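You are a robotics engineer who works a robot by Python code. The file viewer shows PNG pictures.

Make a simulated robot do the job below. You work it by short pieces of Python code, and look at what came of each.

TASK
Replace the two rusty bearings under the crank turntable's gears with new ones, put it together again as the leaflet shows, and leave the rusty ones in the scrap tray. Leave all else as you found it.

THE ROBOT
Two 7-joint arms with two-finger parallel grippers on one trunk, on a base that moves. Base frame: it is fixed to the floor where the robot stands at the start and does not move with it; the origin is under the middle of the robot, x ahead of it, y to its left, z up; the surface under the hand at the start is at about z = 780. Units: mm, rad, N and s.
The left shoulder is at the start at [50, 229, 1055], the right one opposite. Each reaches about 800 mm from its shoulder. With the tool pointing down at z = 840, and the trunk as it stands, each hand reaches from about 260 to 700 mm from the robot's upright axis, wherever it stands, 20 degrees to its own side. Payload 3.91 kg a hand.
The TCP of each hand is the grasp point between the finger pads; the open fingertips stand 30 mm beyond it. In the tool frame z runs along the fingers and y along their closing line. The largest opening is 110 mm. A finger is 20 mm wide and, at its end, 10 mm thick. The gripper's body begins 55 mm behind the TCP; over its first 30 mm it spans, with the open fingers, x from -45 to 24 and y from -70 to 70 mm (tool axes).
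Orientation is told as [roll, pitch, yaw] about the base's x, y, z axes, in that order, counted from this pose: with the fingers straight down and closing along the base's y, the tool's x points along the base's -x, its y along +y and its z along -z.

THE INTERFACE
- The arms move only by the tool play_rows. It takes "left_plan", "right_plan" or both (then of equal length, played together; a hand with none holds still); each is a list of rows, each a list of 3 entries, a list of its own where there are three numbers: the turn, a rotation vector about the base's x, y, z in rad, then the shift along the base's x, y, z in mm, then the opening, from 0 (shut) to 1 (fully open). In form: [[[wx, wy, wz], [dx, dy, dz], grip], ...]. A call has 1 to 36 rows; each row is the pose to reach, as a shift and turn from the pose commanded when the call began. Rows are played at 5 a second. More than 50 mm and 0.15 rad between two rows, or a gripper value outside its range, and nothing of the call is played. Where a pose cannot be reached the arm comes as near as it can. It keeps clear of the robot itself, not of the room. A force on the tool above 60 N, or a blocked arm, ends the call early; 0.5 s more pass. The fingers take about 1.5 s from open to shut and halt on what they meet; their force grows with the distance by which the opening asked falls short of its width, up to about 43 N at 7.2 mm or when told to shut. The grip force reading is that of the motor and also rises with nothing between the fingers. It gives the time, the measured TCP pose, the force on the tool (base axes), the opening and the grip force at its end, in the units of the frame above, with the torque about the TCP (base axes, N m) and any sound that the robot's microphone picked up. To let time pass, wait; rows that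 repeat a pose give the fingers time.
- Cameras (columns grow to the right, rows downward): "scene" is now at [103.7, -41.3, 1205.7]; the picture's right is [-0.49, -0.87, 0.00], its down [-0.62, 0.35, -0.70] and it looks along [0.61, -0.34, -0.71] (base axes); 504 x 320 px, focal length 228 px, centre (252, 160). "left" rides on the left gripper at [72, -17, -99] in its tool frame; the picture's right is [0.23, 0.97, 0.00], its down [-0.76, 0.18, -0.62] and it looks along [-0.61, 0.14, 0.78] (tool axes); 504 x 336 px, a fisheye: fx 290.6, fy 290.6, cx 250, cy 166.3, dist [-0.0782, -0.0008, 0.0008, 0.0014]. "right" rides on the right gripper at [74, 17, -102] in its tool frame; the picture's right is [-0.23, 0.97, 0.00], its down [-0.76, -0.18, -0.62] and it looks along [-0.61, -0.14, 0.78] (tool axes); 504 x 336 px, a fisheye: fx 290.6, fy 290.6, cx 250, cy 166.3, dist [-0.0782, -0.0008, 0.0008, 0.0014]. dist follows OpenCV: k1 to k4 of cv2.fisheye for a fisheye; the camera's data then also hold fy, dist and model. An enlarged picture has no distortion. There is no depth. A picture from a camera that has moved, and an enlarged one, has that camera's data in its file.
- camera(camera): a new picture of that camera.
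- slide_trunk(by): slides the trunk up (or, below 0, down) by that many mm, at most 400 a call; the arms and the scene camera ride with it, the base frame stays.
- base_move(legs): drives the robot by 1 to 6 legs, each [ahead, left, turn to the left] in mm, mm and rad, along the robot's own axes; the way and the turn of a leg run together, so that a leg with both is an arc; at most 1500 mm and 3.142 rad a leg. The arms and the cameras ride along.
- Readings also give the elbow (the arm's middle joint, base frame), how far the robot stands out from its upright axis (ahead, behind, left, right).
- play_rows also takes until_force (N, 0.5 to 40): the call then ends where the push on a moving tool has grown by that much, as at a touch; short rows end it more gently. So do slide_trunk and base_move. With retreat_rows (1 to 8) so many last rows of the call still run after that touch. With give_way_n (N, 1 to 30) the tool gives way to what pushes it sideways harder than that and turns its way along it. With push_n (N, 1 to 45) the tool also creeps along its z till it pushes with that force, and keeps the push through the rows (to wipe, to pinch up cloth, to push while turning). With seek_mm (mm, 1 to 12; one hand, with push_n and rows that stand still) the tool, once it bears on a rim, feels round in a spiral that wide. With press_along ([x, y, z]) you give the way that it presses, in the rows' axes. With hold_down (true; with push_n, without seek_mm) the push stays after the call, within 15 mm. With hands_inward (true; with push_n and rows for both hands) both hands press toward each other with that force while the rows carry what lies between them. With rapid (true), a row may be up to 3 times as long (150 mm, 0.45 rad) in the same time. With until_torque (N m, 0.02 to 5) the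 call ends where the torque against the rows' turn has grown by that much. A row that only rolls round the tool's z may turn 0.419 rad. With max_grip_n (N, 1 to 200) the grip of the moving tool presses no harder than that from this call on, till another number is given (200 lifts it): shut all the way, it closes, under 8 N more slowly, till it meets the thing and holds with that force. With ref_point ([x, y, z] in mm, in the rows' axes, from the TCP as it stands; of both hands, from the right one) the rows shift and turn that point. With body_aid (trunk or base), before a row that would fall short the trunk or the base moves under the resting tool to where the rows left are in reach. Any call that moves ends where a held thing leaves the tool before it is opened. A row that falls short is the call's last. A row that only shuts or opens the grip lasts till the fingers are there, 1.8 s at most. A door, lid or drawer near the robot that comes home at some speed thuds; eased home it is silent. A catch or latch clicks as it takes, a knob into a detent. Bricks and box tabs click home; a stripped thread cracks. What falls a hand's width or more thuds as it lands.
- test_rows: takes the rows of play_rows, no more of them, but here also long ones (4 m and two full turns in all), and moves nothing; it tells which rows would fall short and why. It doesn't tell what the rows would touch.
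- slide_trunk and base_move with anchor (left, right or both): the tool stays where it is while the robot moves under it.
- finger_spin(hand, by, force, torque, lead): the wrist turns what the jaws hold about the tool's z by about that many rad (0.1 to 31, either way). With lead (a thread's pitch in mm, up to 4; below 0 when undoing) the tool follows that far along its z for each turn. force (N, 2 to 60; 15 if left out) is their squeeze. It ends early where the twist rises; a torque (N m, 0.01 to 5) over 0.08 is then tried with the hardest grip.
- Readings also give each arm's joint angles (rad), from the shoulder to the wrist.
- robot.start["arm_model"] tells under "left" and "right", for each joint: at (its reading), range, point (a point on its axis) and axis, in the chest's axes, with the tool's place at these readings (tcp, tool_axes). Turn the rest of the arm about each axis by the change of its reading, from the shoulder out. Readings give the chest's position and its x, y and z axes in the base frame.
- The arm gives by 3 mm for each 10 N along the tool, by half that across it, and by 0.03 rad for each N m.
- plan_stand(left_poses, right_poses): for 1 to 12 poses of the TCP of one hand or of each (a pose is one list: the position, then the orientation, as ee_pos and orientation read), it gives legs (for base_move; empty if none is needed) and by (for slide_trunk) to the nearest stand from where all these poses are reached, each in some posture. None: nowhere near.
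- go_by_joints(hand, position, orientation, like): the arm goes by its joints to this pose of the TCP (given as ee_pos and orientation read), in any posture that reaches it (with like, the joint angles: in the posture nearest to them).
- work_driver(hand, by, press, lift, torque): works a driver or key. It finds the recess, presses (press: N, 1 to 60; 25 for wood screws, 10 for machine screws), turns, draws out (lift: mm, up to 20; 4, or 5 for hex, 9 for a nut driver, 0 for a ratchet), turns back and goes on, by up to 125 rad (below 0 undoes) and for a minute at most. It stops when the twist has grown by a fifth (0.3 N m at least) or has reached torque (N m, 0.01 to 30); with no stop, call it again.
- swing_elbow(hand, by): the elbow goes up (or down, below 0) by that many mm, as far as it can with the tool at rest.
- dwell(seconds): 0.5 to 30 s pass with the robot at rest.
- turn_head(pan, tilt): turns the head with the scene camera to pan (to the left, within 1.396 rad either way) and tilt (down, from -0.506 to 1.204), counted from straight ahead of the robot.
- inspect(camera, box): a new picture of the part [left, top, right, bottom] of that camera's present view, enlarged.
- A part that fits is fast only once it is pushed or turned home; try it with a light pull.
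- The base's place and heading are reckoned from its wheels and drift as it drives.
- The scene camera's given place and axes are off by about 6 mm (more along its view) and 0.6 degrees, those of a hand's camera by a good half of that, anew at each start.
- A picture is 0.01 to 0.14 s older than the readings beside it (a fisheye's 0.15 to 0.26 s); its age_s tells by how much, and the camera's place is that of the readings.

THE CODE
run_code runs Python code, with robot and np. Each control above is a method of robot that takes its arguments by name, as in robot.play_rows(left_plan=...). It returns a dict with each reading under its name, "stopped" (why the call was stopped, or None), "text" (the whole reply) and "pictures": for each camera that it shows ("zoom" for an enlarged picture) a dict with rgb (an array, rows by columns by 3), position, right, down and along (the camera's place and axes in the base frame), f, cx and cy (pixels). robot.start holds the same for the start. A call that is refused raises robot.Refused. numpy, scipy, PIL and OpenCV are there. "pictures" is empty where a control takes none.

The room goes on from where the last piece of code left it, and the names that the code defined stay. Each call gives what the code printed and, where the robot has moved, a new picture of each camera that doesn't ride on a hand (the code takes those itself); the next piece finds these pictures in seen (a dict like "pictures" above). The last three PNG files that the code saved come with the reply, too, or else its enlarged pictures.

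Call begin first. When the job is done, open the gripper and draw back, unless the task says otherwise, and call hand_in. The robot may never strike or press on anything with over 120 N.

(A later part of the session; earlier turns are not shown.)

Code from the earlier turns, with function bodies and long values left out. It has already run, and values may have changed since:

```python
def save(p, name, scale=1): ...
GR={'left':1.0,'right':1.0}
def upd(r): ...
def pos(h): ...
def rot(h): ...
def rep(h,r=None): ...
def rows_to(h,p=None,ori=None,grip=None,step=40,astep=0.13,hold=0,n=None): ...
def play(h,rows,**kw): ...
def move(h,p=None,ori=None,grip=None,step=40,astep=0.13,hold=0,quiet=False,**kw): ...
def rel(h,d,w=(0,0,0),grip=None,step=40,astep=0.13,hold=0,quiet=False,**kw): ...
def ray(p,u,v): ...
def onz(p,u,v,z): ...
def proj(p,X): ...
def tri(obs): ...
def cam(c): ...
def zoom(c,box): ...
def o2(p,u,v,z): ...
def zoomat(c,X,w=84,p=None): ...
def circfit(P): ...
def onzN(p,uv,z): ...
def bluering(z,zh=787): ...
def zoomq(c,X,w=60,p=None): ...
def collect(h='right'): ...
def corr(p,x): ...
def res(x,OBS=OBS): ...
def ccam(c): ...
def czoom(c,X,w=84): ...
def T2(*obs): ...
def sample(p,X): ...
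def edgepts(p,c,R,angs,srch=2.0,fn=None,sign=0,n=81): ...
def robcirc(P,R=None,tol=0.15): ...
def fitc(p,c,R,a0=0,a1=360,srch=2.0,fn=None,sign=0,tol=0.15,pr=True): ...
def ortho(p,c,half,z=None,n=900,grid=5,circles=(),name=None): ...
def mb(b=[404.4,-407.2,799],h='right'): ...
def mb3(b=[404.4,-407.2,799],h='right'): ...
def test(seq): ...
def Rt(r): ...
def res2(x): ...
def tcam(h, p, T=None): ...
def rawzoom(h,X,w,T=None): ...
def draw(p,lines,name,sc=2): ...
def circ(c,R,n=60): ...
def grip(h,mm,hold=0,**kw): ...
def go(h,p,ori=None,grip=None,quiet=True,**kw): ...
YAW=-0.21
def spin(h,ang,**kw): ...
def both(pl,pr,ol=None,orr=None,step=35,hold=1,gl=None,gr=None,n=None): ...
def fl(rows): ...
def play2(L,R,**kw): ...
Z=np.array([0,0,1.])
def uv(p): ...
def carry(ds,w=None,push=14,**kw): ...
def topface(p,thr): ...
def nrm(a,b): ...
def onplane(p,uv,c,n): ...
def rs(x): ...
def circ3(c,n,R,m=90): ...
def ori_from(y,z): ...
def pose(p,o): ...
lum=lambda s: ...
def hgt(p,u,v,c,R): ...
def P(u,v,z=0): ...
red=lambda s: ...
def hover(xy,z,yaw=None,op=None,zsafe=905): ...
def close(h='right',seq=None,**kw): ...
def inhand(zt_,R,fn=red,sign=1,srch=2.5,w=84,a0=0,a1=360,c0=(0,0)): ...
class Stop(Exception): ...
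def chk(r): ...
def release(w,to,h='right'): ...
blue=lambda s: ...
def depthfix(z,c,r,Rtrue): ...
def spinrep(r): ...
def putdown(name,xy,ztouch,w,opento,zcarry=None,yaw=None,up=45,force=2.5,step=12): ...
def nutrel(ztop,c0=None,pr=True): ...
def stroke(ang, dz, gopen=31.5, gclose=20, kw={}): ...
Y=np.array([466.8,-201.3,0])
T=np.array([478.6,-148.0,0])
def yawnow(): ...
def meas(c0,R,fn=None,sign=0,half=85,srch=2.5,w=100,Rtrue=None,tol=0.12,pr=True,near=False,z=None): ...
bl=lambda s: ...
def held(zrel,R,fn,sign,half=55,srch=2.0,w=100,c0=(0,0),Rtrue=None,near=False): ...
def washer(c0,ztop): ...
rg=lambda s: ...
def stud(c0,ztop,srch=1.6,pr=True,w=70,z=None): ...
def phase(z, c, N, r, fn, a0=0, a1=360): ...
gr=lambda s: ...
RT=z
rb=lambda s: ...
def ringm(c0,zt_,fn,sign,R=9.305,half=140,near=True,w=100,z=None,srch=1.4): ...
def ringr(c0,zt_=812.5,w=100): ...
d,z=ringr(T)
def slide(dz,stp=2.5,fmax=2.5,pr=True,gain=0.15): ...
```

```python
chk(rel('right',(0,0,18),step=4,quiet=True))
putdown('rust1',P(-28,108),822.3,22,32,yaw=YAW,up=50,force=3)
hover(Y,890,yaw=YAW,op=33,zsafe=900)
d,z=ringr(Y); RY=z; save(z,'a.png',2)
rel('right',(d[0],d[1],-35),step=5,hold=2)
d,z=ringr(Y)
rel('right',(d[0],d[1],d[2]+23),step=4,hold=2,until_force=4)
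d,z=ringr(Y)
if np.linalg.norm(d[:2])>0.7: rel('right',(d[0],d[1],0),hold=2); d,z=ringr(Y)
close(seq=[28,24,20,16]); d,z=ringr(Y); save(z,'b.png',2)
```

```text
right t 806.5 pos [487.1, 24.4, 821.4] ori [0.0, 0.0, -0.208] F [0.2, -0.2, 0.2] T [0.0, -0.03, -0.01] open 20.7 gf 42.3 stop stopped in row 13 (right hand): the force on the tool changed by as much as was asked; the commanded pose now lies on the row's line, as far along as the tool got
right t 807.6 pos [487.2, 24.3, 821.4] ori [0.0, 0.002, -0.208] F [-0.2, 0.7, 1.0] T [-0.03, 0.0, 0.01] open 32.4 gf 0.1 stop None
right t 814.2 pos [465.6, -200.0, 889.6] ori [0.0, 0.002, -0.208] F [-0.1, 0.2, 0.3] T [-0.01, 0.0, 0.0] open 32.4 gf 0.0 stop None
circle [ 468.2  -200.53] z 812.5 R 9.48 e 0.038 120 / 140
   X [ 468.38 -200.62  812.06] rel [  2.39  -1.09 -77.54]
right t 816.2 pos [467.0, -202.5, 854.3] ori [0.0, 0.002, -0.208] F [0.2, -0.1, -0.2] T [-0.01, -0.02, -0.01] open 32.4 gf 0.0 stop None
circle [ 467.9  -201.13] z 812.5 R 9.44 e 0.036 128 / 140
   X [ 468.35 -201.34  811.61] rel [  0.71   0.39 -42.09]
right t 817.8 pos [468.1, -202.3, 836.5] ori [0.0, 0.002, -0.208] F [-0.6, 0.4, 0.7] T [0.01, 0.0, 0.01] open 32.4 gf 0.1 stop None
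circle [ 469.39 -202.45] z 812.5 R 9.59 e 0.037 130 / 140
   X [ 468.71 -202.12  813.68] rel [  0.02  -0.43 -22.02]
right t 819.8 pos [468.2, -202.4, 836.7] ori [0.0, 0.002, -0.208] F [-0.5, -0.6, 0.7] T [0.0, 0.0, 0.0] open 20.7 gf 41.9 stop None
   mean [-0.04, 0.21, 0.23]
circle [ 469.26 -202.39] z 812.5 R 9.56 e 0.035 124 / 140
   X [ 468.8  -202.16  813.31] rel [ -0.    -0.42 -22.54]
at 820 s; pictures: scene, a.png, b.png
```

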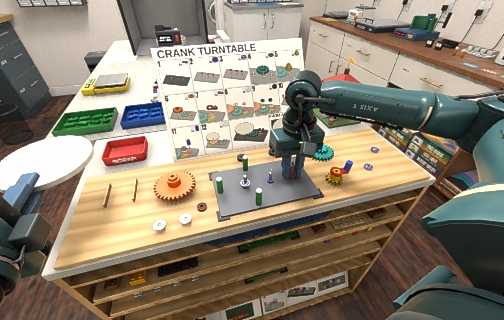

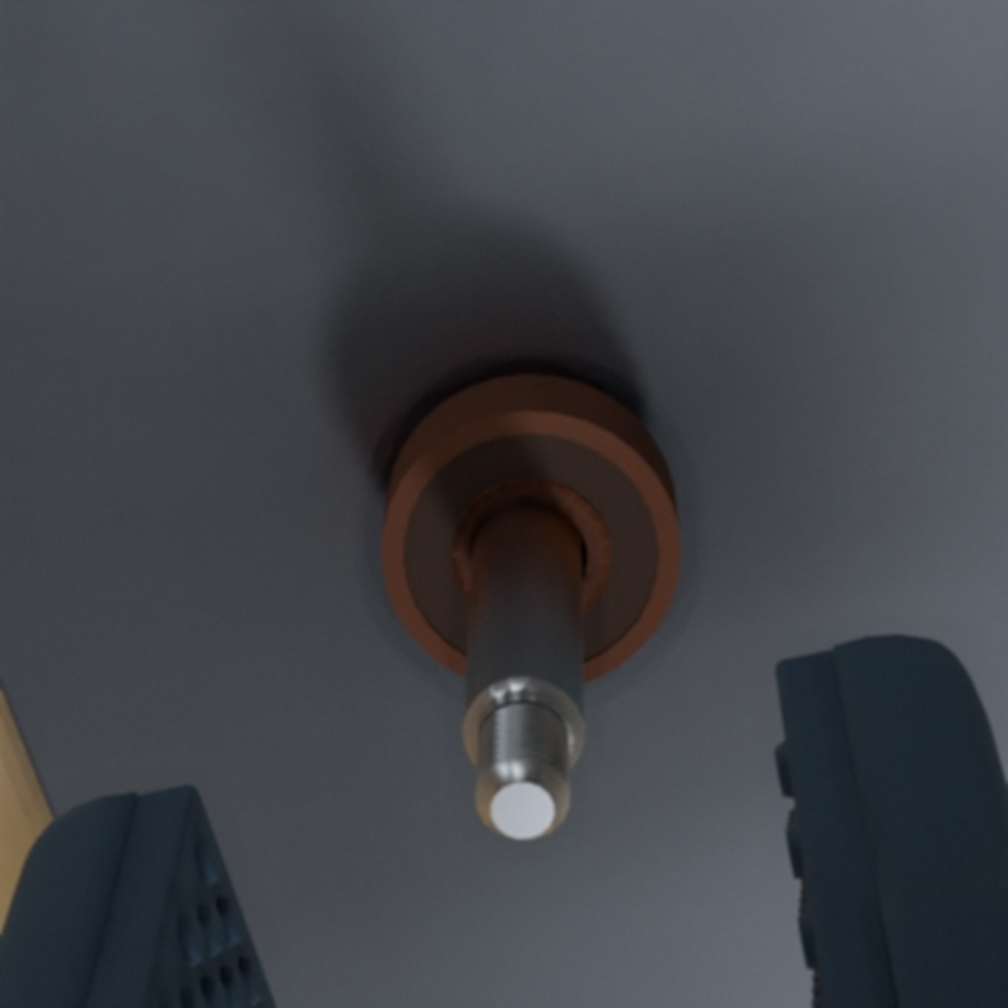

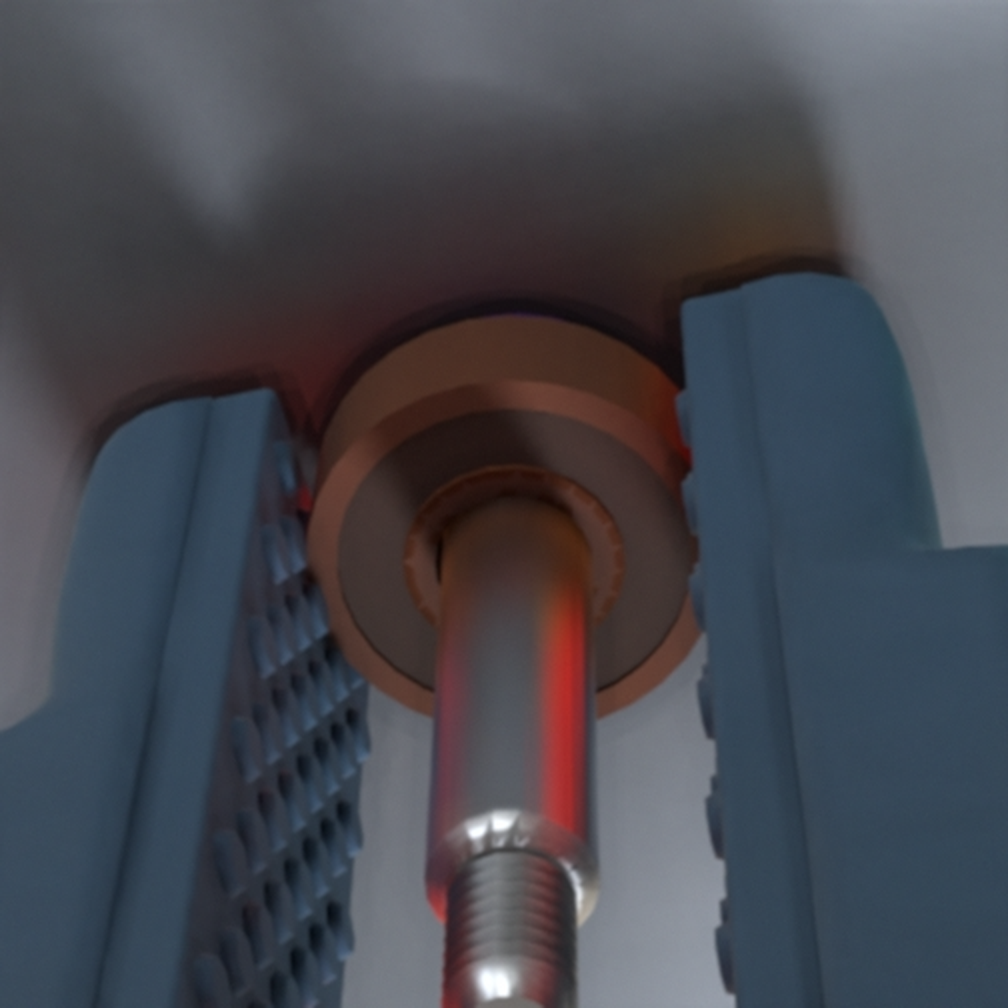

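```python
ok=slide(3,1.5) and slide(48,4)
save(zoomat('scene',Y+830*Z,84),'b.png',2)
if ok:
    chk(rel('right',(0,0,5),step=4,quiet=True))
    putdown('rust2',P(118,85),821.5,22,32,yaw=YAW,up=50,force=3)
```

```text
1.5 [468.1, -201.5, 834.7] [-0.08 -0.05 -0.22] [-0.01, 0.02, 0.01]
3.0 [467.0, -202.0, 836.2] [ 0.05 -0.29 -0.44] [-0.03, 0.01, 0.02]
4.0 [467.7, -201.5, 839.9] [ 0.09 -0.07 -0.07] [0.01, 0.0, 0.0]
8.0 [467.9, -201.8, 844.5] [-0.01  0.12 -0.28] [0.0, -0.01, -0.03]
12.0 [467.3, -201.1, 850.2] [ 0.18 -0.13 -0.1 ] [-0.01, -0.02, 0.0]
16.0 [466.9, -201.6, 852.6] [-0.13  0.11 -0.05] [0.02, 0.0, 0.01]
20.0 [467.2, -202.5, 857.7] [-0.48  0.07  0.2 ] [0.02, 0.02, -0.02]
24.0 [467.4, -201.4, 862.0] [-0.05  0.2  -0.39] [0.03, -0.03, -0.03]
28.0 [467.5, -202.4, 865.6] [-0.47  0.12 -0.23] [0.0, 0.0, -0.01]
32.0 [467.7, -201.8, 868.7] [-0.08  0.18 -0.32] [-0.02, -0.02, 0.0]
36.0 [468.7, -202.7, 872.4] [-0.05  0.14  0.29] [0.03, -0.01, -0.02]
40.0 [467.2, -201.9, 877.9] [-0.15 -0.07 -0.46] [0.01, -0.02, -0.01]
44.0 [468.2, -200.5, 880.6] [-0.17  0.19  0.24] [-0.01, 0.02, -0.02]
48.0 [468.5, -201.6, 885.8] [ 0.3   0.05 -0.2 ] [0.03, 0.0, 0.02]
right t 851.0 pos [625.0, -25.5, 820.7] ori [-0.001, 0.002, -0.208] F [-0.5, -0.4, 0.1] T [0.01, -0.02, -0.01] open 20.2 gf 40.9 stop stopped in row 14 (right hand): the force on the tool changed by as much as was asked; the commanded pose now lies on the row's line, as far along as the tool got
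right t 852.5 pos [625.1, -25.6, 820.5] ori [-0.001, 0.002, -0.21] F [1.0, 0.7, -0.6] T [0.0, 0.01, 0.02] open 31.6 gf 0.1 stop None
at 854 s; pictures: scene, b.png
```

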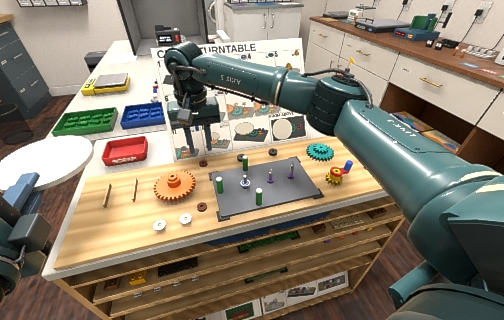

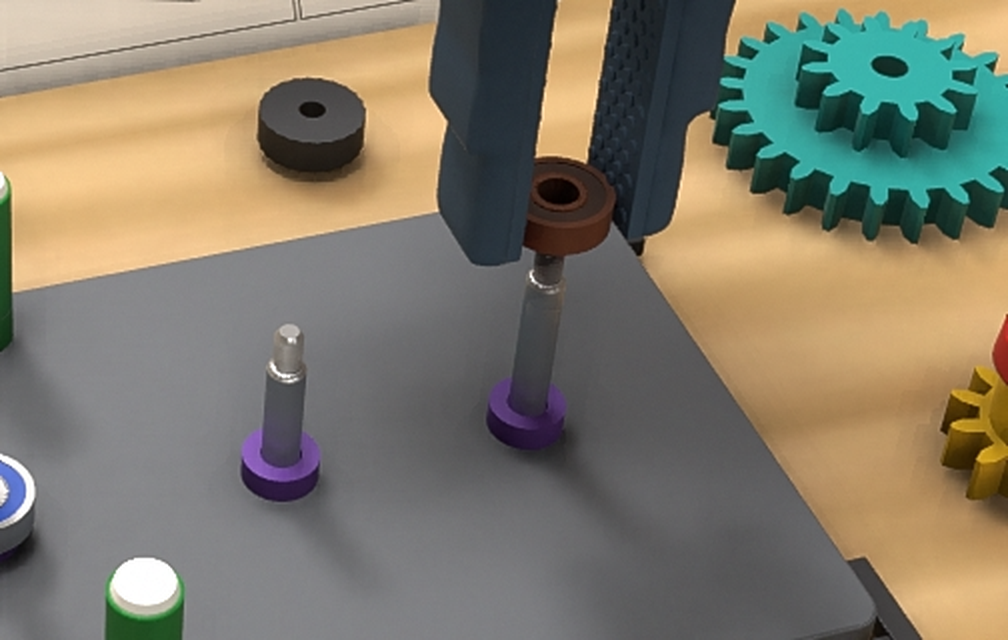

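```python
def ringb(c0,zt_,w=100,half=180,z=None,srch=3.5):
    return meas(np.r_[c0[:2],zt_],9.305,blue,-1,half=half,near=True,w=w,Rtrue=9.305,srch=srch,tol=0.08,z=z)
def pickbearing(xy):
    hover(xy,850,yaw=YAW,op=33,zsafe=900)
    z=rawzoom('right',np.r_[xy[:2],799],100); f=bluering(z,799)
    d,z=ringb(f[0],799,z=z,srch=1)
    c=z['X'].copy()
    rel('right',(d[0],d[1],d[2]+30),step=4,hold=2)
    d,z=ringb(c,799,srch=2)
    rel('right',(d[0],d[1],0),hold=1,quiet=True)
    r=rel('right',(0,0,-9),step=0.6,until_force=2.5)
    rel('right',(0,0,0.5),hold=1,quiet=True)
    d,z=ringb(c,799,srch=2)
    close(seq=[28,24,20,16])
    chk(rel('right',(0,0,30),step=4,hold=2))
    return ringb(z['tcp']+0,pos('right')[2]-23,srch=2.5)
dh,z=pickbearing(np.array([405.5,-408]))
save(z,'a.png',2)
```

```text
right t 861.4 pos [406.7, -407.6, 849.0] ori [-0.001, 0.0, -0.21] F [0.5, 0.2, -0.7] T [0.0, 0.02, -0.05] open 32.4 gf 0.1 stop None
circle [ 404.93 -410.02] z 799.0 R 9.36 e 0.028 180 / 180
   X [ 404.55 -409.81  799.83] rel [ -2.35  -2.72 -49.21]
right t 863.0 pos [405.3, -409.7, 831.3] ori [-0.001, 0.0, -0.21] F [-0.2, 0.7, -0.1] T [-0.01, 0.01, 0.01] open 32.4 gf 0.0 stop None
circle [ 405.41 -409.87] z 799.0 R 9.39 e 0.027 180 / 180
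   X [ 404.78 -409.55  800.18] rel [  0.03  -0.02 -31.16]
right t 866.7 pos [403.7, -410.6, 823.6] ori [-0.001, 0.0, -0.21] F [0.1, -0.9, -0.1] T [0.04, 0.01, 0.01] open 32.4 gf 0.1 stop None
circle [ 405.16 -409.64] z 799.0 R 9.39 e 0.026 180 / 180
   X [ 404.49 -409.31  800.18] rel [ -0.46  -0.03 -22.46]
right t 869.2 pos [403.8, -410.6, 823.3] ori [-0.001, 0.0, -0.21] F [-0.1, 0.7, 0.5] T [-0.01, 0.03, -0.01] open 20.8 gf 42.5 stop None
   mean [0.11, 0.24, 0.13]
right t 871.3 pos [404.0, -409.9, 852.6] ori [-0.001, 0.0, -0.21] F [0.1, -0.7, -0.2] T [0.0, -0.01, -0.03] open 20.8 gf 42.5 stop None
circle [ 405.07 -409.36] z 829.6 R 9.33 e 0.031 179 / 180
   X [ 404.84 -409.24  830.  ] rel [ -0.51  -0.07 -22.34]
at 871 s; pictures: scene, a.png
```

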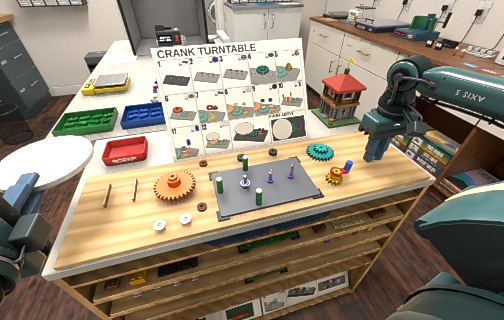

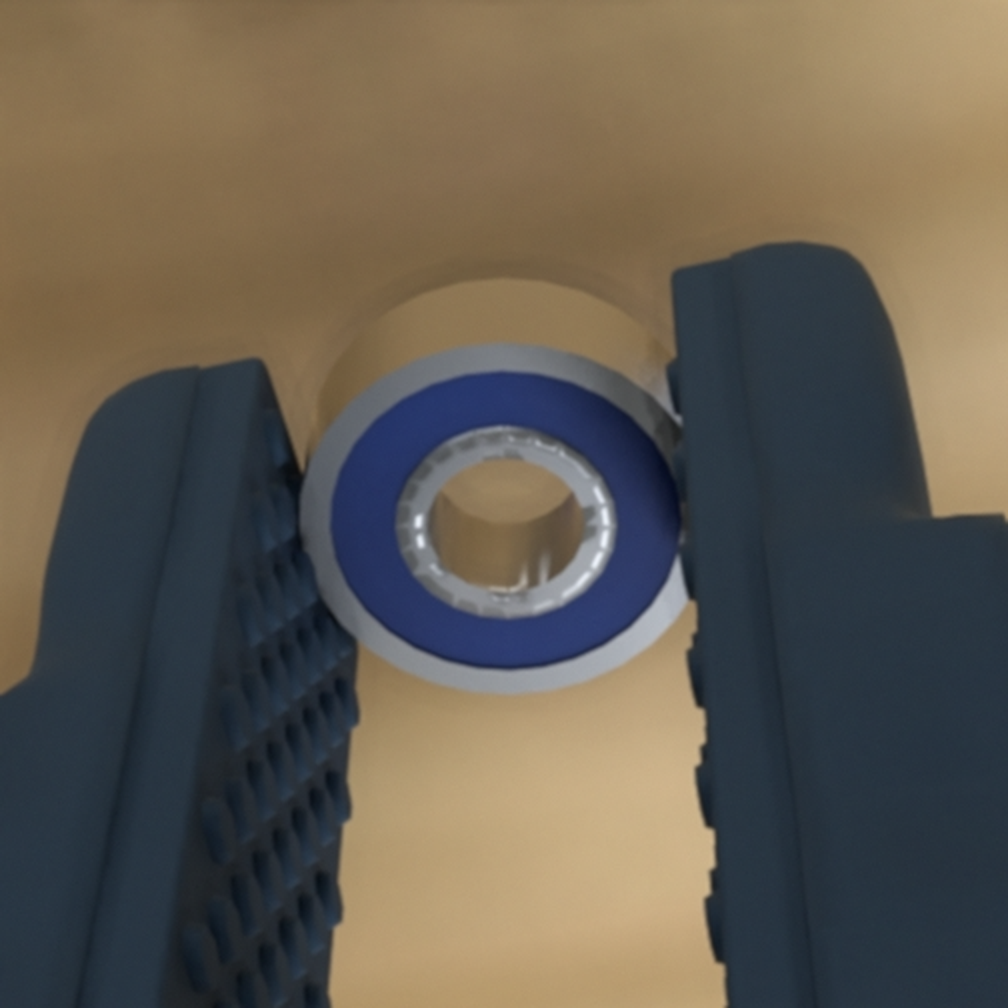

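```python
chk(rel('right',(0,0,48),step=8,quiet=True))
T=np.array([479.3,-147.8,0]); Y=np.array([468.3,-201.5,0])
chk(move('right',T+900*Z,[0,0,YAW],step=12,hold=2))
def stud(c0,ztop,w=80,z=None,srch=3.0,pr=True):
    z=z or rawzoom('right',np.r_[c0[:2],ztop],w)
    best=None; ang=np.radians(np.arange(0,360,15.)); e=np.c_[np.cos(ang),np.sin(ang),0*ang]
    g_=np.arange(-srch,srch+.01,0.15); C=np.array([[c0[0]+dx,c0[1]+dy,ztop] for dx in g_ for dy in g_])
    def smp(r): return sample(z,(C[:,None,:]+r*e[None]).reshape(-1,3)).reshape(len(C),len(ang),3)
    a=smp(1.7); b=smp(2.25); m=smp(0.9); mm=np.nanmean(m,1,keepdims=True)
    sc=np.nanmean(np.minimum(np.linalg.norm(a-b,axis=2),25),1)-1.5*np.nanmean(np.linalg.norm(a-mm,axis=2),1)-np.nanmean(np.linalg.norm(m-mm,axis=2),1)
    i=np.nanargmax(sc)
    c,r_=fitc(z,C[i],1.97,srch=0.3,tol=0.07,pr=False)
    z['c']=c; z['r']=r_
    if pr: print('stud',c,'R %.2f'%r_,'sc %.1f'%sc[i],'rel',c-z['tcp'])
    return c-z['tcp'],z
dh,zh=ringb(pos('right'),pos('right')[2]-22.4,srch=2.5)
ds,z=stud(T,840,w=110)
purple=lambda s:s[:,2]-s[:,1]
dsp,z2=meas(T+805.5*Z,7.3,purple,-1,half=120,srch=1.5,z=dict(z))
draw(z,[circ(z['c'],z['r']),circ(z2['c'],z2['r'])],'a.png')
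```

```text
right t 878.0 pos [479.1, -149.7, 899.8] ori [-0.001, 0.0, -0.21] F [-0.1, -1.0, -0.6] T [0.02, -0.01, -0.02] open 20.8 gf 41.8 stop None
circle [ 479.   -148.27] z 877.4 R 9.20 e 0.030 174 / 180
   X [ 479.82 -148.68  875.96] rel [ -0.27  -0.15 -22.67]
stud [ 478.66 -148.54  840.  ] R 2.02 sc 11.4 rel [ -1.43  -0.01 -58.63]
circle [ 479.08 -148.89] z 805.5 R 8.07 e 0.047 92 / 119
   X [ 479.08 -148.89  805.5 ] rel [ -1.01  -0.36 -93.13]
at 878 s; pictures: scene, a.png
```

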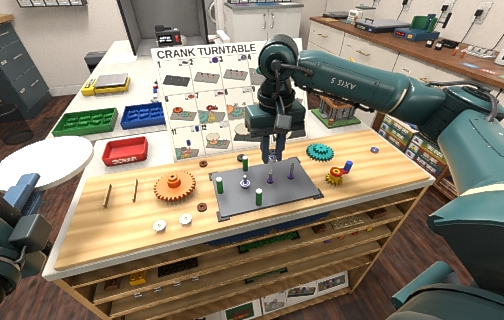

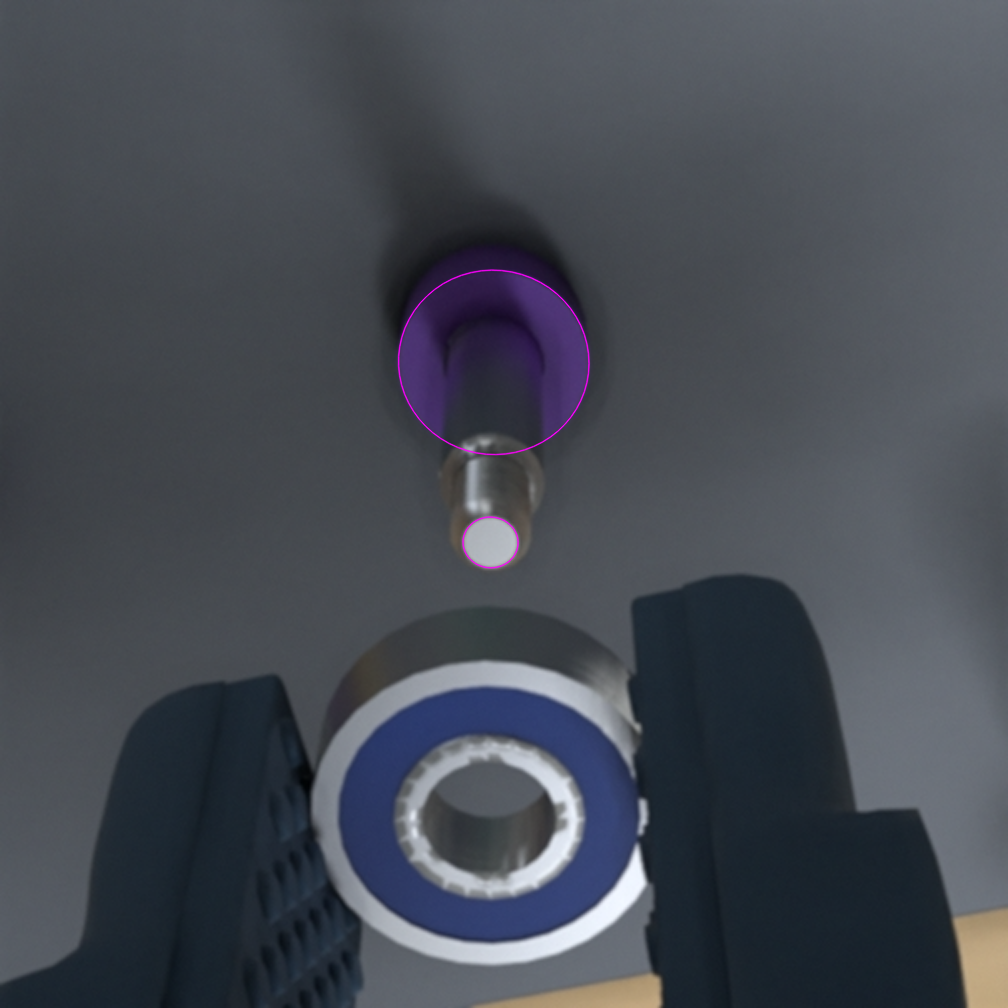

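```python
def spacer(c0,w=100):
    return meas(np.r_[c0[:2],805.5],8.05,purple,-1,half=125,srch=1.5,w=w)
e=(ds+dsp)/2-dh
rel('right',(e[0],e[1],ds[2]+29.5+4),step=4,hold=2)
dsp,z=spacer(T); e=dsp-dh; print(e)
if np.linalg.norm(e[:2])>0.8: rel('right',(e[0],e[1],0),hold=2); dsp,z=spacer(T)
ok=slide(-34,2.5)
save(zoomat('scene',T+820*Z,84),'b.png',2)
```

```text
right t 879.9 pos [479.6, -148.4, 874.1] ori [-0.001, 0.0, -0.21] F [0.2, 0.2, -1.4] T [-0.01, 0.0, 0.0] open 20.8 gf 41.4 stop None
circle [ 479.55 -147.98] z 805.5 R 8.11 e 0.046 98 / 125
   X [ 479.55 -147.98  805.5 ] rel [ -1.15  -0.2  -68.58]
[ -0.87  -0.05 -45.91]
right t 880.6 pos [479.1, -150.9, 874.7] ori [-0.001, 0.0, -0.21] F [0.2, -0.1, -0.4] T [-0.02, 0.02, 0.01] open 20.8 gf 42.4 stop None
circle [ 479.84 -148.99] z 805.5 R 8.09 e 0.052 101 / 125
   X [ 479.84 -148.99  805.5 ] rel [  0.29   0.33 -68.49]
-2.4 [477.5, -150.3, 871.7] [-0.13  0.03 -0.37] [0.01, 0.01, 0.01]
-4.9 [478.9, -149.0, 870.5] [0.02 0.23 0.21] [-0.04, -0.02, 0.0]
-7.3 [478.0, -150.5, 867.4] [-0.6   0.78 -0.06] [0.0, 0.02, 0.02]
-9.7 [477.9, -150.3, 864.4] [ 0.06 -0.09 -0.36] [-0.02, -0.01, 0.03]
-12.1 [478.0, -150.7, 860.8] [ 0.16 -0.06 -0.23] [-0.02, 0.02, -0.01]
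-14.6 [478.9, -148.9, 859.3] [-0.12  0.72  1.69] [0.03, 0.0, 0.01]
-17.0 [478.0, -148.5, 856.0] [-0.37  0.19 -0.15] [0.0, -0.03, -0.01]
-19.4 [477.9, -148.5, 855.0] [0.06 0.18 0.16] [0.01, 0.02, -0.03]
-21.9 [478.9, -148.6, 851.2] [-0.09 -0.1  -0.17] [-0.01, 0.0, -0.01]
-24.3 [478.3, -148.3, 850.1] [-0.45  0.12 -0.07] [0.01, -0.02, -0.02]
-26.7 [479.3, -148.7, 848.2] [-0.33  0.32 -0.4 ] [0.02, 0.02, -0.03]
-29.1 [477.7, -147.4, 844.4] [ 0.15  0.38 -0.09] [0.01, -0.02, 0.01]
-31.6 [478.8, -149.2, 842.9] [ 0.28  0.54 -0.14] [-0.03, -0.01, 0.02]
-34.0 [477.9, -150.4, 840.4] [0.5  1.16 0.15] [0.04, -0.05, -0.01]
at 899 s; pictures: scene, b.png
```

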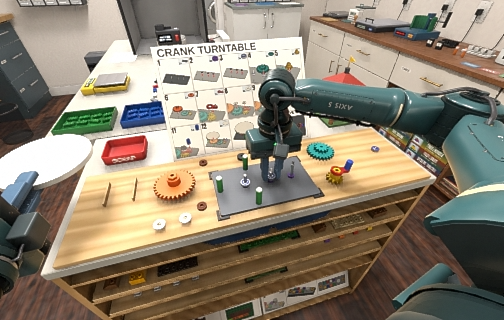

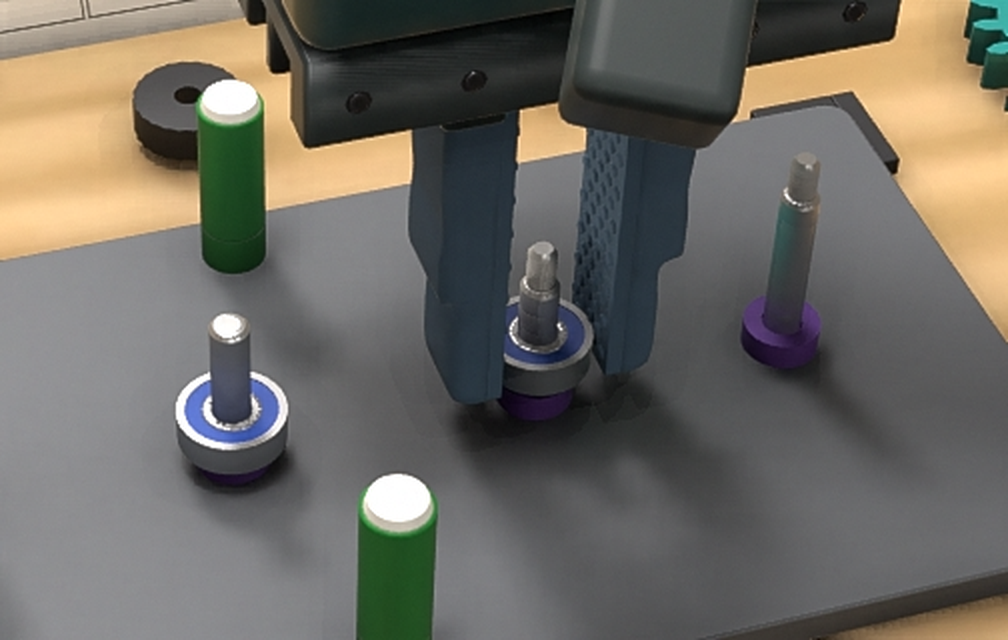

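```python
r=rel('right',(0,0,-9),step=0.6,until_force=6)
if r['stopped'] and abs(pos('right')[2]-834.6)<2:
    release(22,33); rel('right',(0,0,45),step=6,hold=2)
    d,z=ringb(T,812.5,half=140,srch=2); save(z,'a.png',2)
    dh,z=pickbearing(np.array([449,-487.5])); save(z,'b.png',2)
```

```text
right t 901.9 pos [478.5, -150.8, 835.7] ori [-0.001, 0.0, -0.21] F [-1.2, 1.1, 1.5] T [0.02, 0.02, -0.02] open 20.1 gf 40.7 stop stopped in row 12 (right hand): the force on the tool changed by as much as was asked; the commanded pose now lies on the row's line, as far along as the tool got
right t 903.2 pos [478.6, -150.8, 835.7] ori [-0.001, 0.002, -0.21] F [0.8, 0.2, -0.8] T [0.01, -0.01, -0.03] open 33.4 gf 0.0 stop None
right t 905.3 pos [478.4, -147.0, 881.8] ori [-0.001, 0.002, -0.21] F [-0.4, -0.7, 0.1] T [0.0, 0.01, 0.01] open 33.4 gf 0.1 stop None
circle [ 479.65 -147.92] z 812.5 R 9.38 e 0.032 138 / 140
   X [ 479.07 -147.63  813.89] rel [ -0.08  -0.42 -67.62]
right t 910.4 pos [450.0, -465.7, 889.4] ori [-0.001, -0.001, -0.221] F [0.7, 0.2, -0.3] T [0.03, 0.01, -0.04] open 33.4 gf 0.1 stop None
circle [ 448.38 -488.47] z 799.0 R 9.38 e 0.028 178 / 180
   X [ 447.82 -487.99  800.53] rel [ -2.59 -22.86 -88.9 ]
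right t 911.9 pos [449.1, -469.6, 871.4] ori [-0.005, -0.008, -0.23] F [-0.3, -0.7, 0.5] T [-0.01, 0.0, 0.01] open 33.4 gf 0.0 stop None
   >> right hand out of reach, approached as far as the arm can: row 6 (row 6: joint 7 at its end (1 is at the shoulder); short by 5.0 mm and 0.017 rad)
circle [ 448.11 -488.35] z 799.0 R 9.38 e 0.031 180 / 180
   X [ 447.54 -487.89  800.42] rel [ -2.02 -18.92 -71.41]
right t 915.7 pos [448.3, -470.1, 863.1] ori [-0.005, -0.008, -0.23] F [-0.5, -0.4, -0.5] T [0.0, 0.01, -0.02] open 33.4 gf 0.1 stop None
circle [ 448.02 -487.65] z 799.0 R 9.40 e 0.029 177 / 180
   X [ 447.32 -487.09  800.65] rel [ -1.89 -17.83 -62.68]
right t 918.2 pos [449.1, -468.2, 864.2] ori [-0.009, -0.007, -0.23] F [-0.2, -0.6, -0.3] T [0.01, 0.0, 0.01] open 0.1 gf 30.5 stop None
   mean [-0.06, 0.01, -0.01]
right t 920.3 pos [448.5, -469.2, 892.2] ori [-0.009, -0.007, -0.23] F [0.2, 0.6, -0.1] T [0.02, -0.02, -0.02] open 0.1 gf 30.2 stop None
circle [ 449.59 -468.68] z 869.2 R 9.28 e 0.036 33 / 180
   X [ 449.75 -468.76  868.92] rel [  0.68   0.79 -23.95]
at 920 s; pictures: scene, a.png, b.png
```

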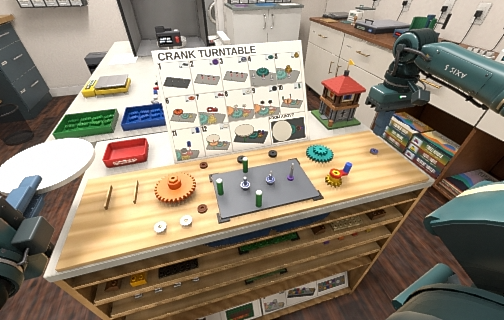

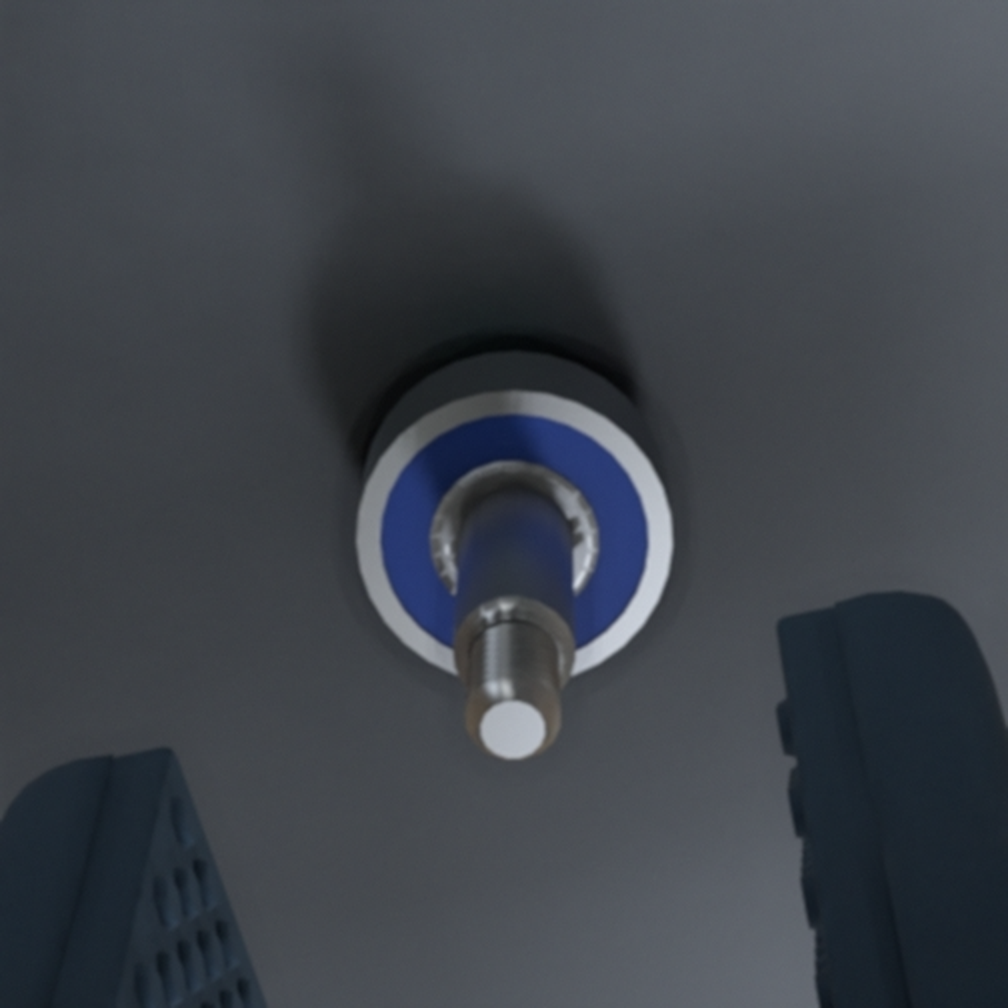

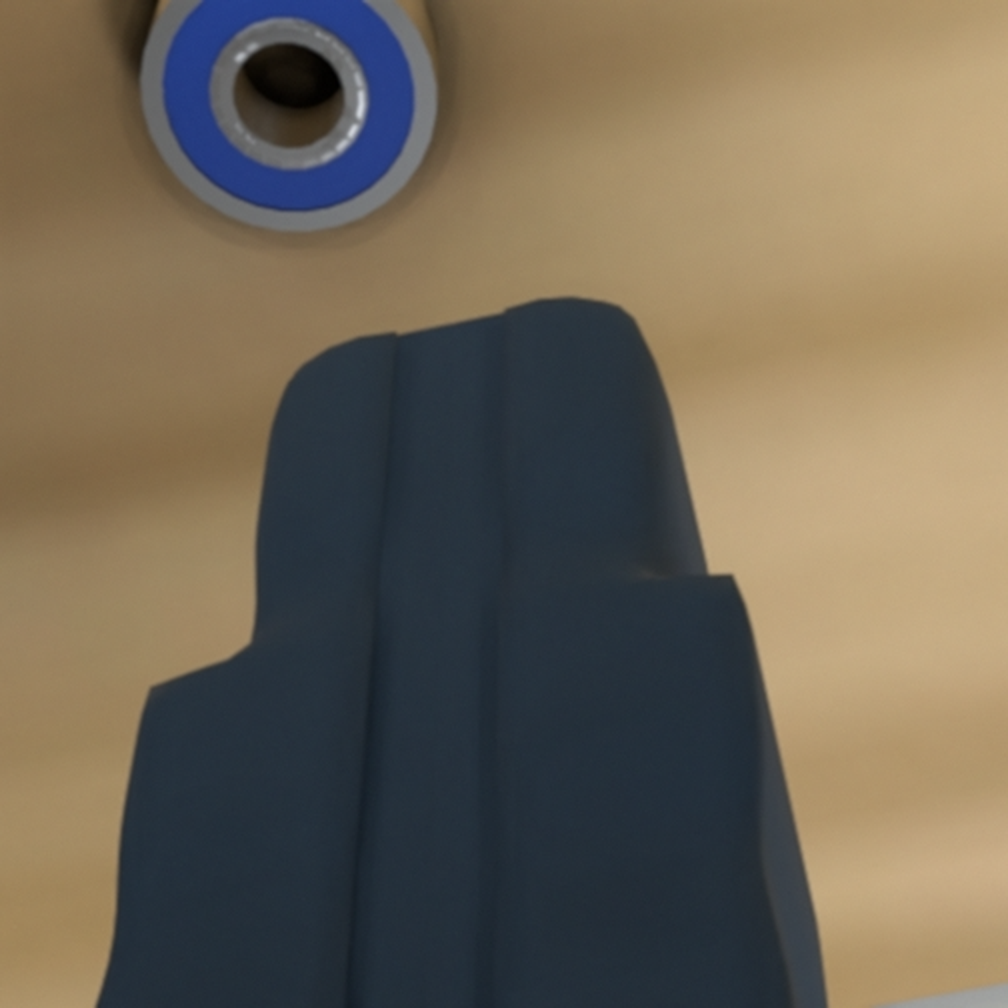

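```python
def play(h,rows,**kw):
    r=upd(robot.play_rows(**{h+'_plan':fl(rows)},**kw)); GR[h]=float(rows[-1][2])
    if 'out of reach' in r['text']:
        print([l for l in r['text'].split('\n') if 'out of reach' in l]); raise Stop('reach')
    return r
def pickbearing(xy,yaw):
    hover(xy,850,yaw=yaw,op=33,zsafe=890)
    z=rawzoom('right',np.r_[xy[:2],799],100); f=bluering(z,799)
    d,z=ringb(f[0],799,z=z,srch=1)
    c=z['X'].copy()
    rel('right',(d[0],d[1],d[2]+30),step=4,hold=2)
    d,z=ringb(c,799,srch=2)
    rel('right',(d[0],d[1],0),hold=1,quiet=True)
    r=rel('right',(0,0,-9),step=0.6,until_force=2.5)
    rel('right',(0,0,0.3),hold=1,quiet=True)
    d,z=ringb(c,799,srch=2)
    close(seq=[28,24,20,16])
    chk(rel('right',(0,0,30),step=4,hold=2))
    return ringb(z['tcp']+0,pos('right')[2]-23,srch=2.5)
rel('right',(0,0,0),(0,0,-0.55),grip=33/110,hold=2)
dh,z=pickbearing(np.array([447.8,-488]),-0.8); save(z,'b.png',2)
```

```text
right t 921.8 pos [448.7, -469.5, 892.1] ori [-0.01, -0.007, -0.781] F [0.6, -0.9, 0.6] T [0.0, 0.02, 0.0] open 33.0 gf 0.0 stop None
right t 924.2 pos [448.9, -489.5, 849.2] ori [0.0, -0.002, -0.801] F [1.2, 0.7, 0.1] T [-0.02, 0.03, 0.05] open 33.0 gf 0.1 stop None
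circle [ 448.18 -488.63] z 799.0 R 9.45 e 0.025 180 / 180
   X [ 447.59 -487.56  801.34] rel [ -2.51   1.23 -48.27]
right t 925.7 pos [446.5, -487.5, 831.2] ori [0.0, -0.002, -0.801] F [0.1, 0.6, -0.3] T [0.02, 0.03, 0.02] open 33.0 gf 0.0 stop None
circle [ 447.54 -487.96] z 799.0 R 9.41 e 0.027 179 / 180
   X [ 447.08 -487.16  800.53] rel [ -0.22   0.78 -30.77]
right t 929.4 pos [446.5, -486.8, 821.1] ori [0.0, -0.002, -0.801] F [-0.2, 0.3, 1.5] T [0.01, 0.02, 0.0] open 33.0 gf 0.1 stop None
circle [ 447.71 -487.7 ] z 799.0 R 9.37 e 0.023 180 / 180
   X [ 447.42 -487.2   799.89] rel [  0.41  -0.85 -21.47]
right t 931.8 pos [446.2, -487.1, 821.1] ori [-0.001, 0.001, -0.8] F [-0.4, 0.0, 2.9] T [0.01, 0.0, 0.01] open 20.3 gf 42.4 stop None
   mean [0.08, 0.1, 2.62]
right t 933.9 pos [444.9, -486.4, 851.9] ori [-0.001, 0.001, -0.8] F [-0.3, 0.7, -0.5] T [0.01, 0.04, 0.02] open 20.3 gf 42.8 stop None
circle [ 447.03 -488.12] z 828.9 R 9.46 e 0.031 169 / 180
   X [ 446.36 -486.97  830.95] rel [  0.56  -0.62 -21.21]
at 934 s; pictures: scene, b.png
```

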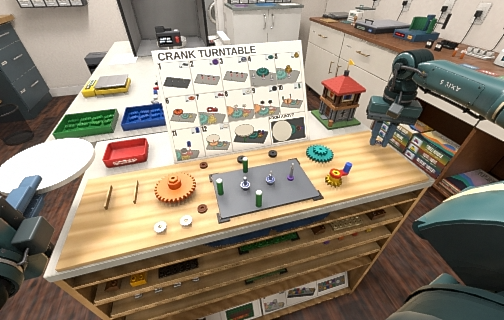

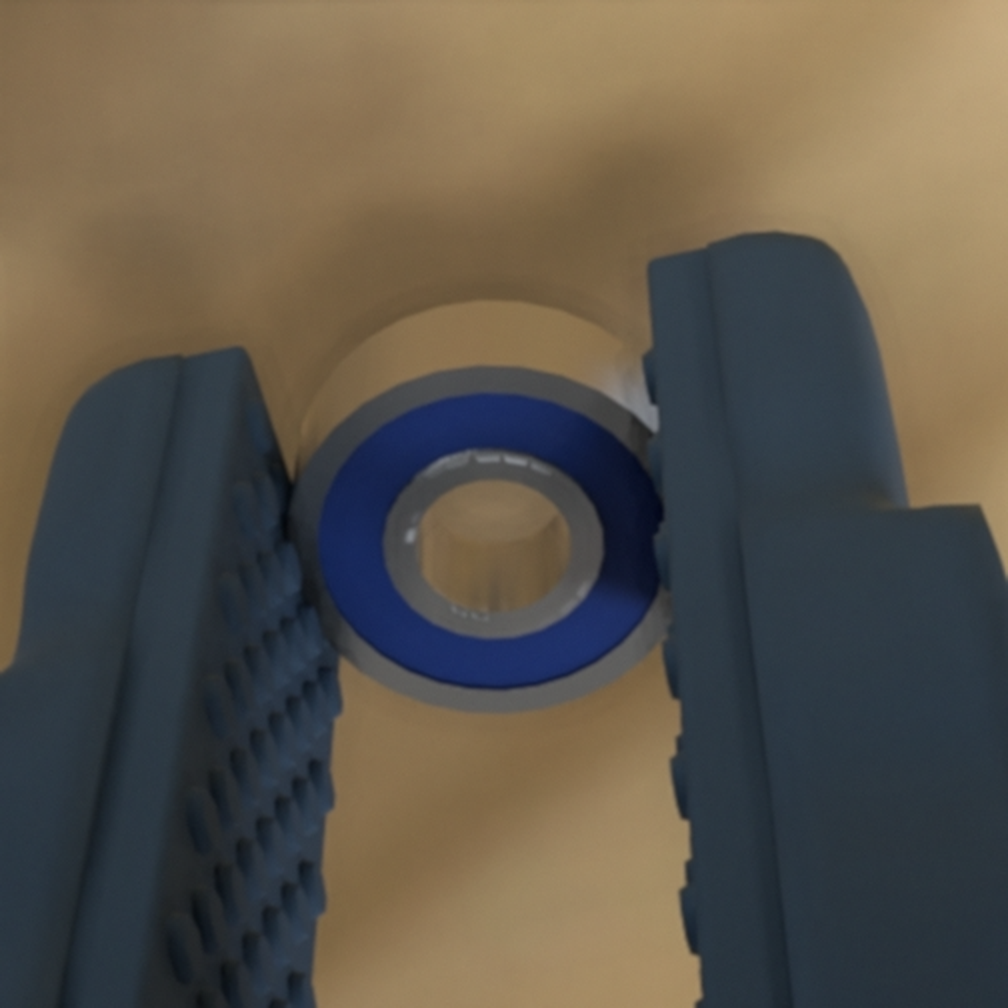

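```python
def ringb(c0,zt_,w=100,half=180,z=None,srch=3.5):
    return meas(np.r_[c0[:2],zt_],9.35,blue,-1,half=half,near=True,w=w,Rtrue=9.35,srch=srch,tol=0.08,z=z)
chk(rel('right',(0,0,58),step=8,quiet=True))
chk(move('right',Y+910*Z,[0,0,-0.8],step=12,hold=2))
dh,zh=ringb(pos('right'),pos('right')[2]-22,srch=2.5)
ds,z=stud(Y,850,w=120)
dsp,z2=meas(Y+805.5*Z,8.05,purple,-1,half=120,srch=1.5,z=dict(z))
draw(z,[circ(z['c'],z['r']),circ(z2['c'],z2['r'])],'a.png')
```

```text
right t 941.1 pos [468.8, -201.6, 910.7] ori [-0.001, 0.002, -0.8] F [0.2, 0.0, 0.3] T [0.0, -0.01, 0.02] open 20.3 gf 42.8 stop None
circle [ 469.96 -201.38] z 888.7 R 9.31 e 0.030 164 / 180
   X [ 470.15 -201.71  888.11] rel [  0.79  -1.05 -22.  ]
stud [ 468.15 -201.94  850.  ] R 1.96 sc 10.1 rel [ -1.21  -1.28 -60.11]
circle [ 468.22 -202.33] z 805.5 R 8.13 e 0.051 89 / 120
   X [ 468.22 -202.33  805.5 ] rel [  -1.13   -1.66 -104.61]
at 941 s; pictures: scene, a.png
```

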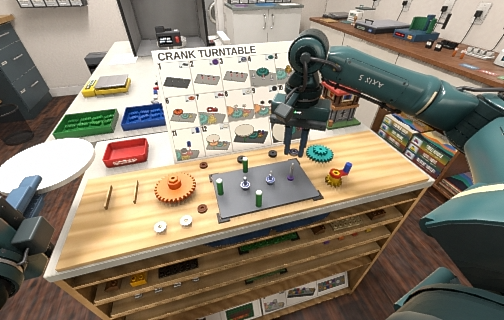

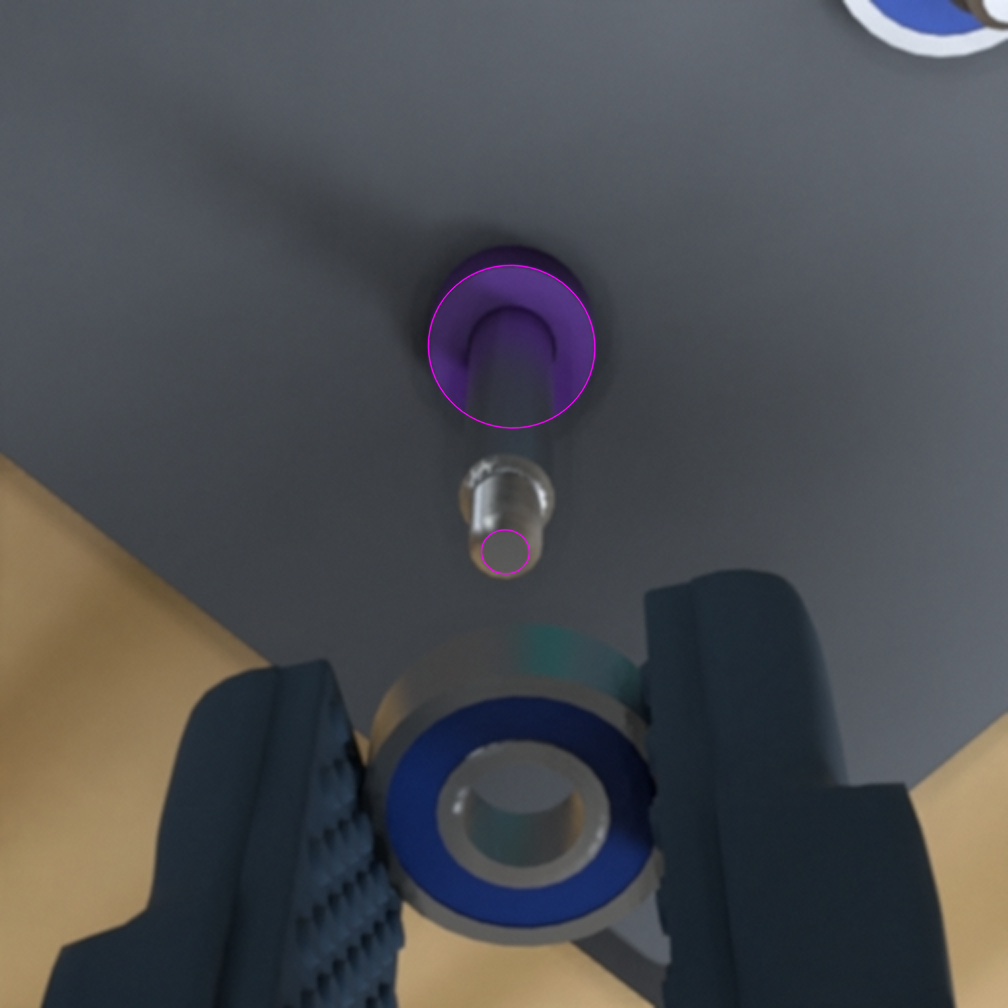

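```python
e=(ds+dsp)/2-dh
rel('right',(e[0],e[1],ds[2]+29.2+4),step=4,hold=2)
dsp,z=spacer(Y); e=dsp-dh; print(e)
if np.linalg.norm(e[:2])>0.9: rel('right',(0.7*e[0],0.7*e[1],0),hold=2); dsp,z=spacer(Y)
ok=slide(-44,2.8)
if ok:
    r=rel('right',(0,0,-9),step=0.6,until_force=6)
save(zoomat('scene',Y+820*Z,84),'b.png',2)
```

```text
right t 943.0 pos [468.2, -201.3, 882.6] ori [-0.001, 0.002, -0.8] F [0.5, 0.4, 0.5] T [-0.02, -0.01, 0.03] open 20.3 gf 42.9 stop None
circle [ 468.95 -203.38] z 805.5 R 8.10 e 0.048 92 / 125
   X [ 468.95 -203.38  805.5 ] rel [  0.23  -1.86 -77.62]
[ -0.56  -0.81 -55.61]
right t 943.7 pos [467.2, -202.9, 883.8] ori [-0.001, 0.002, -0.8] F [-0.7, 0.5, -0.1] T [0.03, 0.04, -0.03] open 20.3 gf 42.7 stop None
circle [ 468.5  -202.95] z 805.5 R 8.13 e 0.051 95 / 125
   X [ 468.5  -202.95  805.5 ] rel [ -0.02  -0.59 -78.27]
-2.8 [467.4, -202.0, 881.0] [0.07 0.15 0.08] [0.01, 0.02, -0.01]
-5.5 [466.5, -200.4, 877.7] [-0.47  0.75  0.13] [0.04, 0.01, 0.04]
-8.2 [467.6, -202.4, 875.1] [-0.17  0.09 -0.1 ] [0.0, 0.02, 0.02]
-11.0 [467.2, -202.7, 872.1] [-0.2   0.07  0.06] [0.0, -0.02, 0.0]
-13.8 [466.1, -202.2, 870.2] [-0.57  0.8   1.89] [0.05, 0.01, 0.0]
-16.5 [465.4, -200.9, 869.8] [-2.47  2.    8.56] [0.08, 0.08, 0.0]
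resistance
at 952 s; pictures: scene, b.png
```

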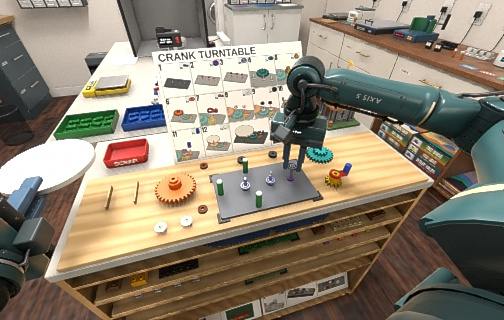

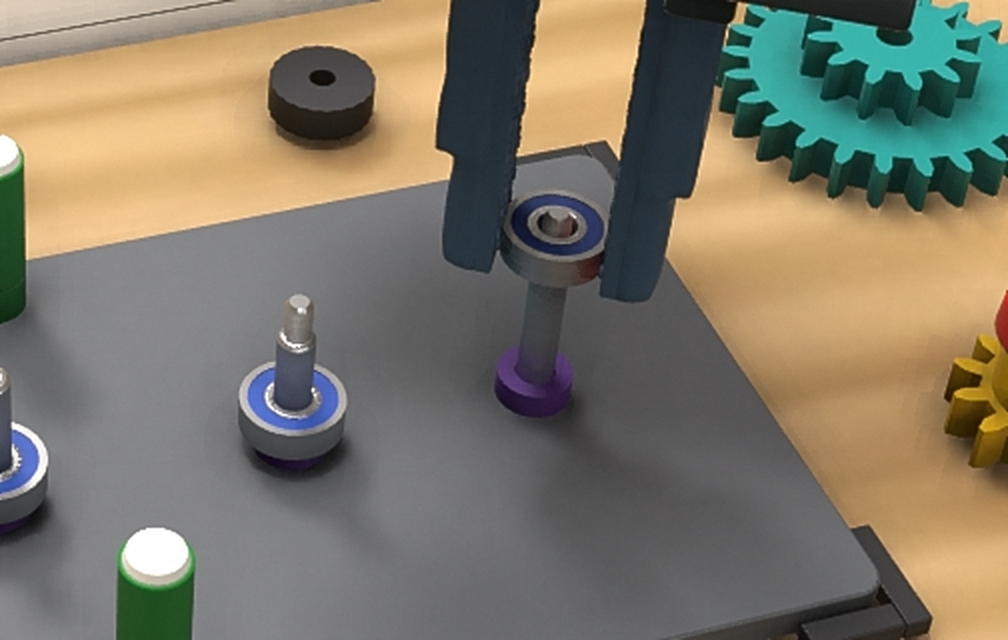

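```python
r=rel('right',(-0.4,0.4,3.0),step=1,hold=3); print(r['right_mean force'])
dh,zh=ringb(pos('right'),pos('right')[2]-22,srch=2.5,w=80)
ds,z=stud(zh['X'],850.0,w=80,z=dict(zh),srch=1.5)
draw(z,[circ(z['c'],z['r']),circ(zh['c'],zh['r'])],'a.png')
```

```text
right t 953.0 pos [465.8, -201.2, 868.1] ori [0.001, 0.005, -0.799] F [-0.6, 0.3, -0.1] T [0.02, -0.01, 0.03] open 20.3 gf 42.6 stop None
[-0.61, 0.22, 0.47]
circle [ 467.98 -202.53] z 846.1 R 9.34 e 0.026 166 / 180
   X [ 468.   -202.57  846.03] rel [  0.79  -1.06 -22.15]
stud [ 468.16 -202.82  850.  ] R 2.02 sc 15.2 rel [  0.95  -1.32 -18.18]
at 953 s; pictures: scene, a.png
```

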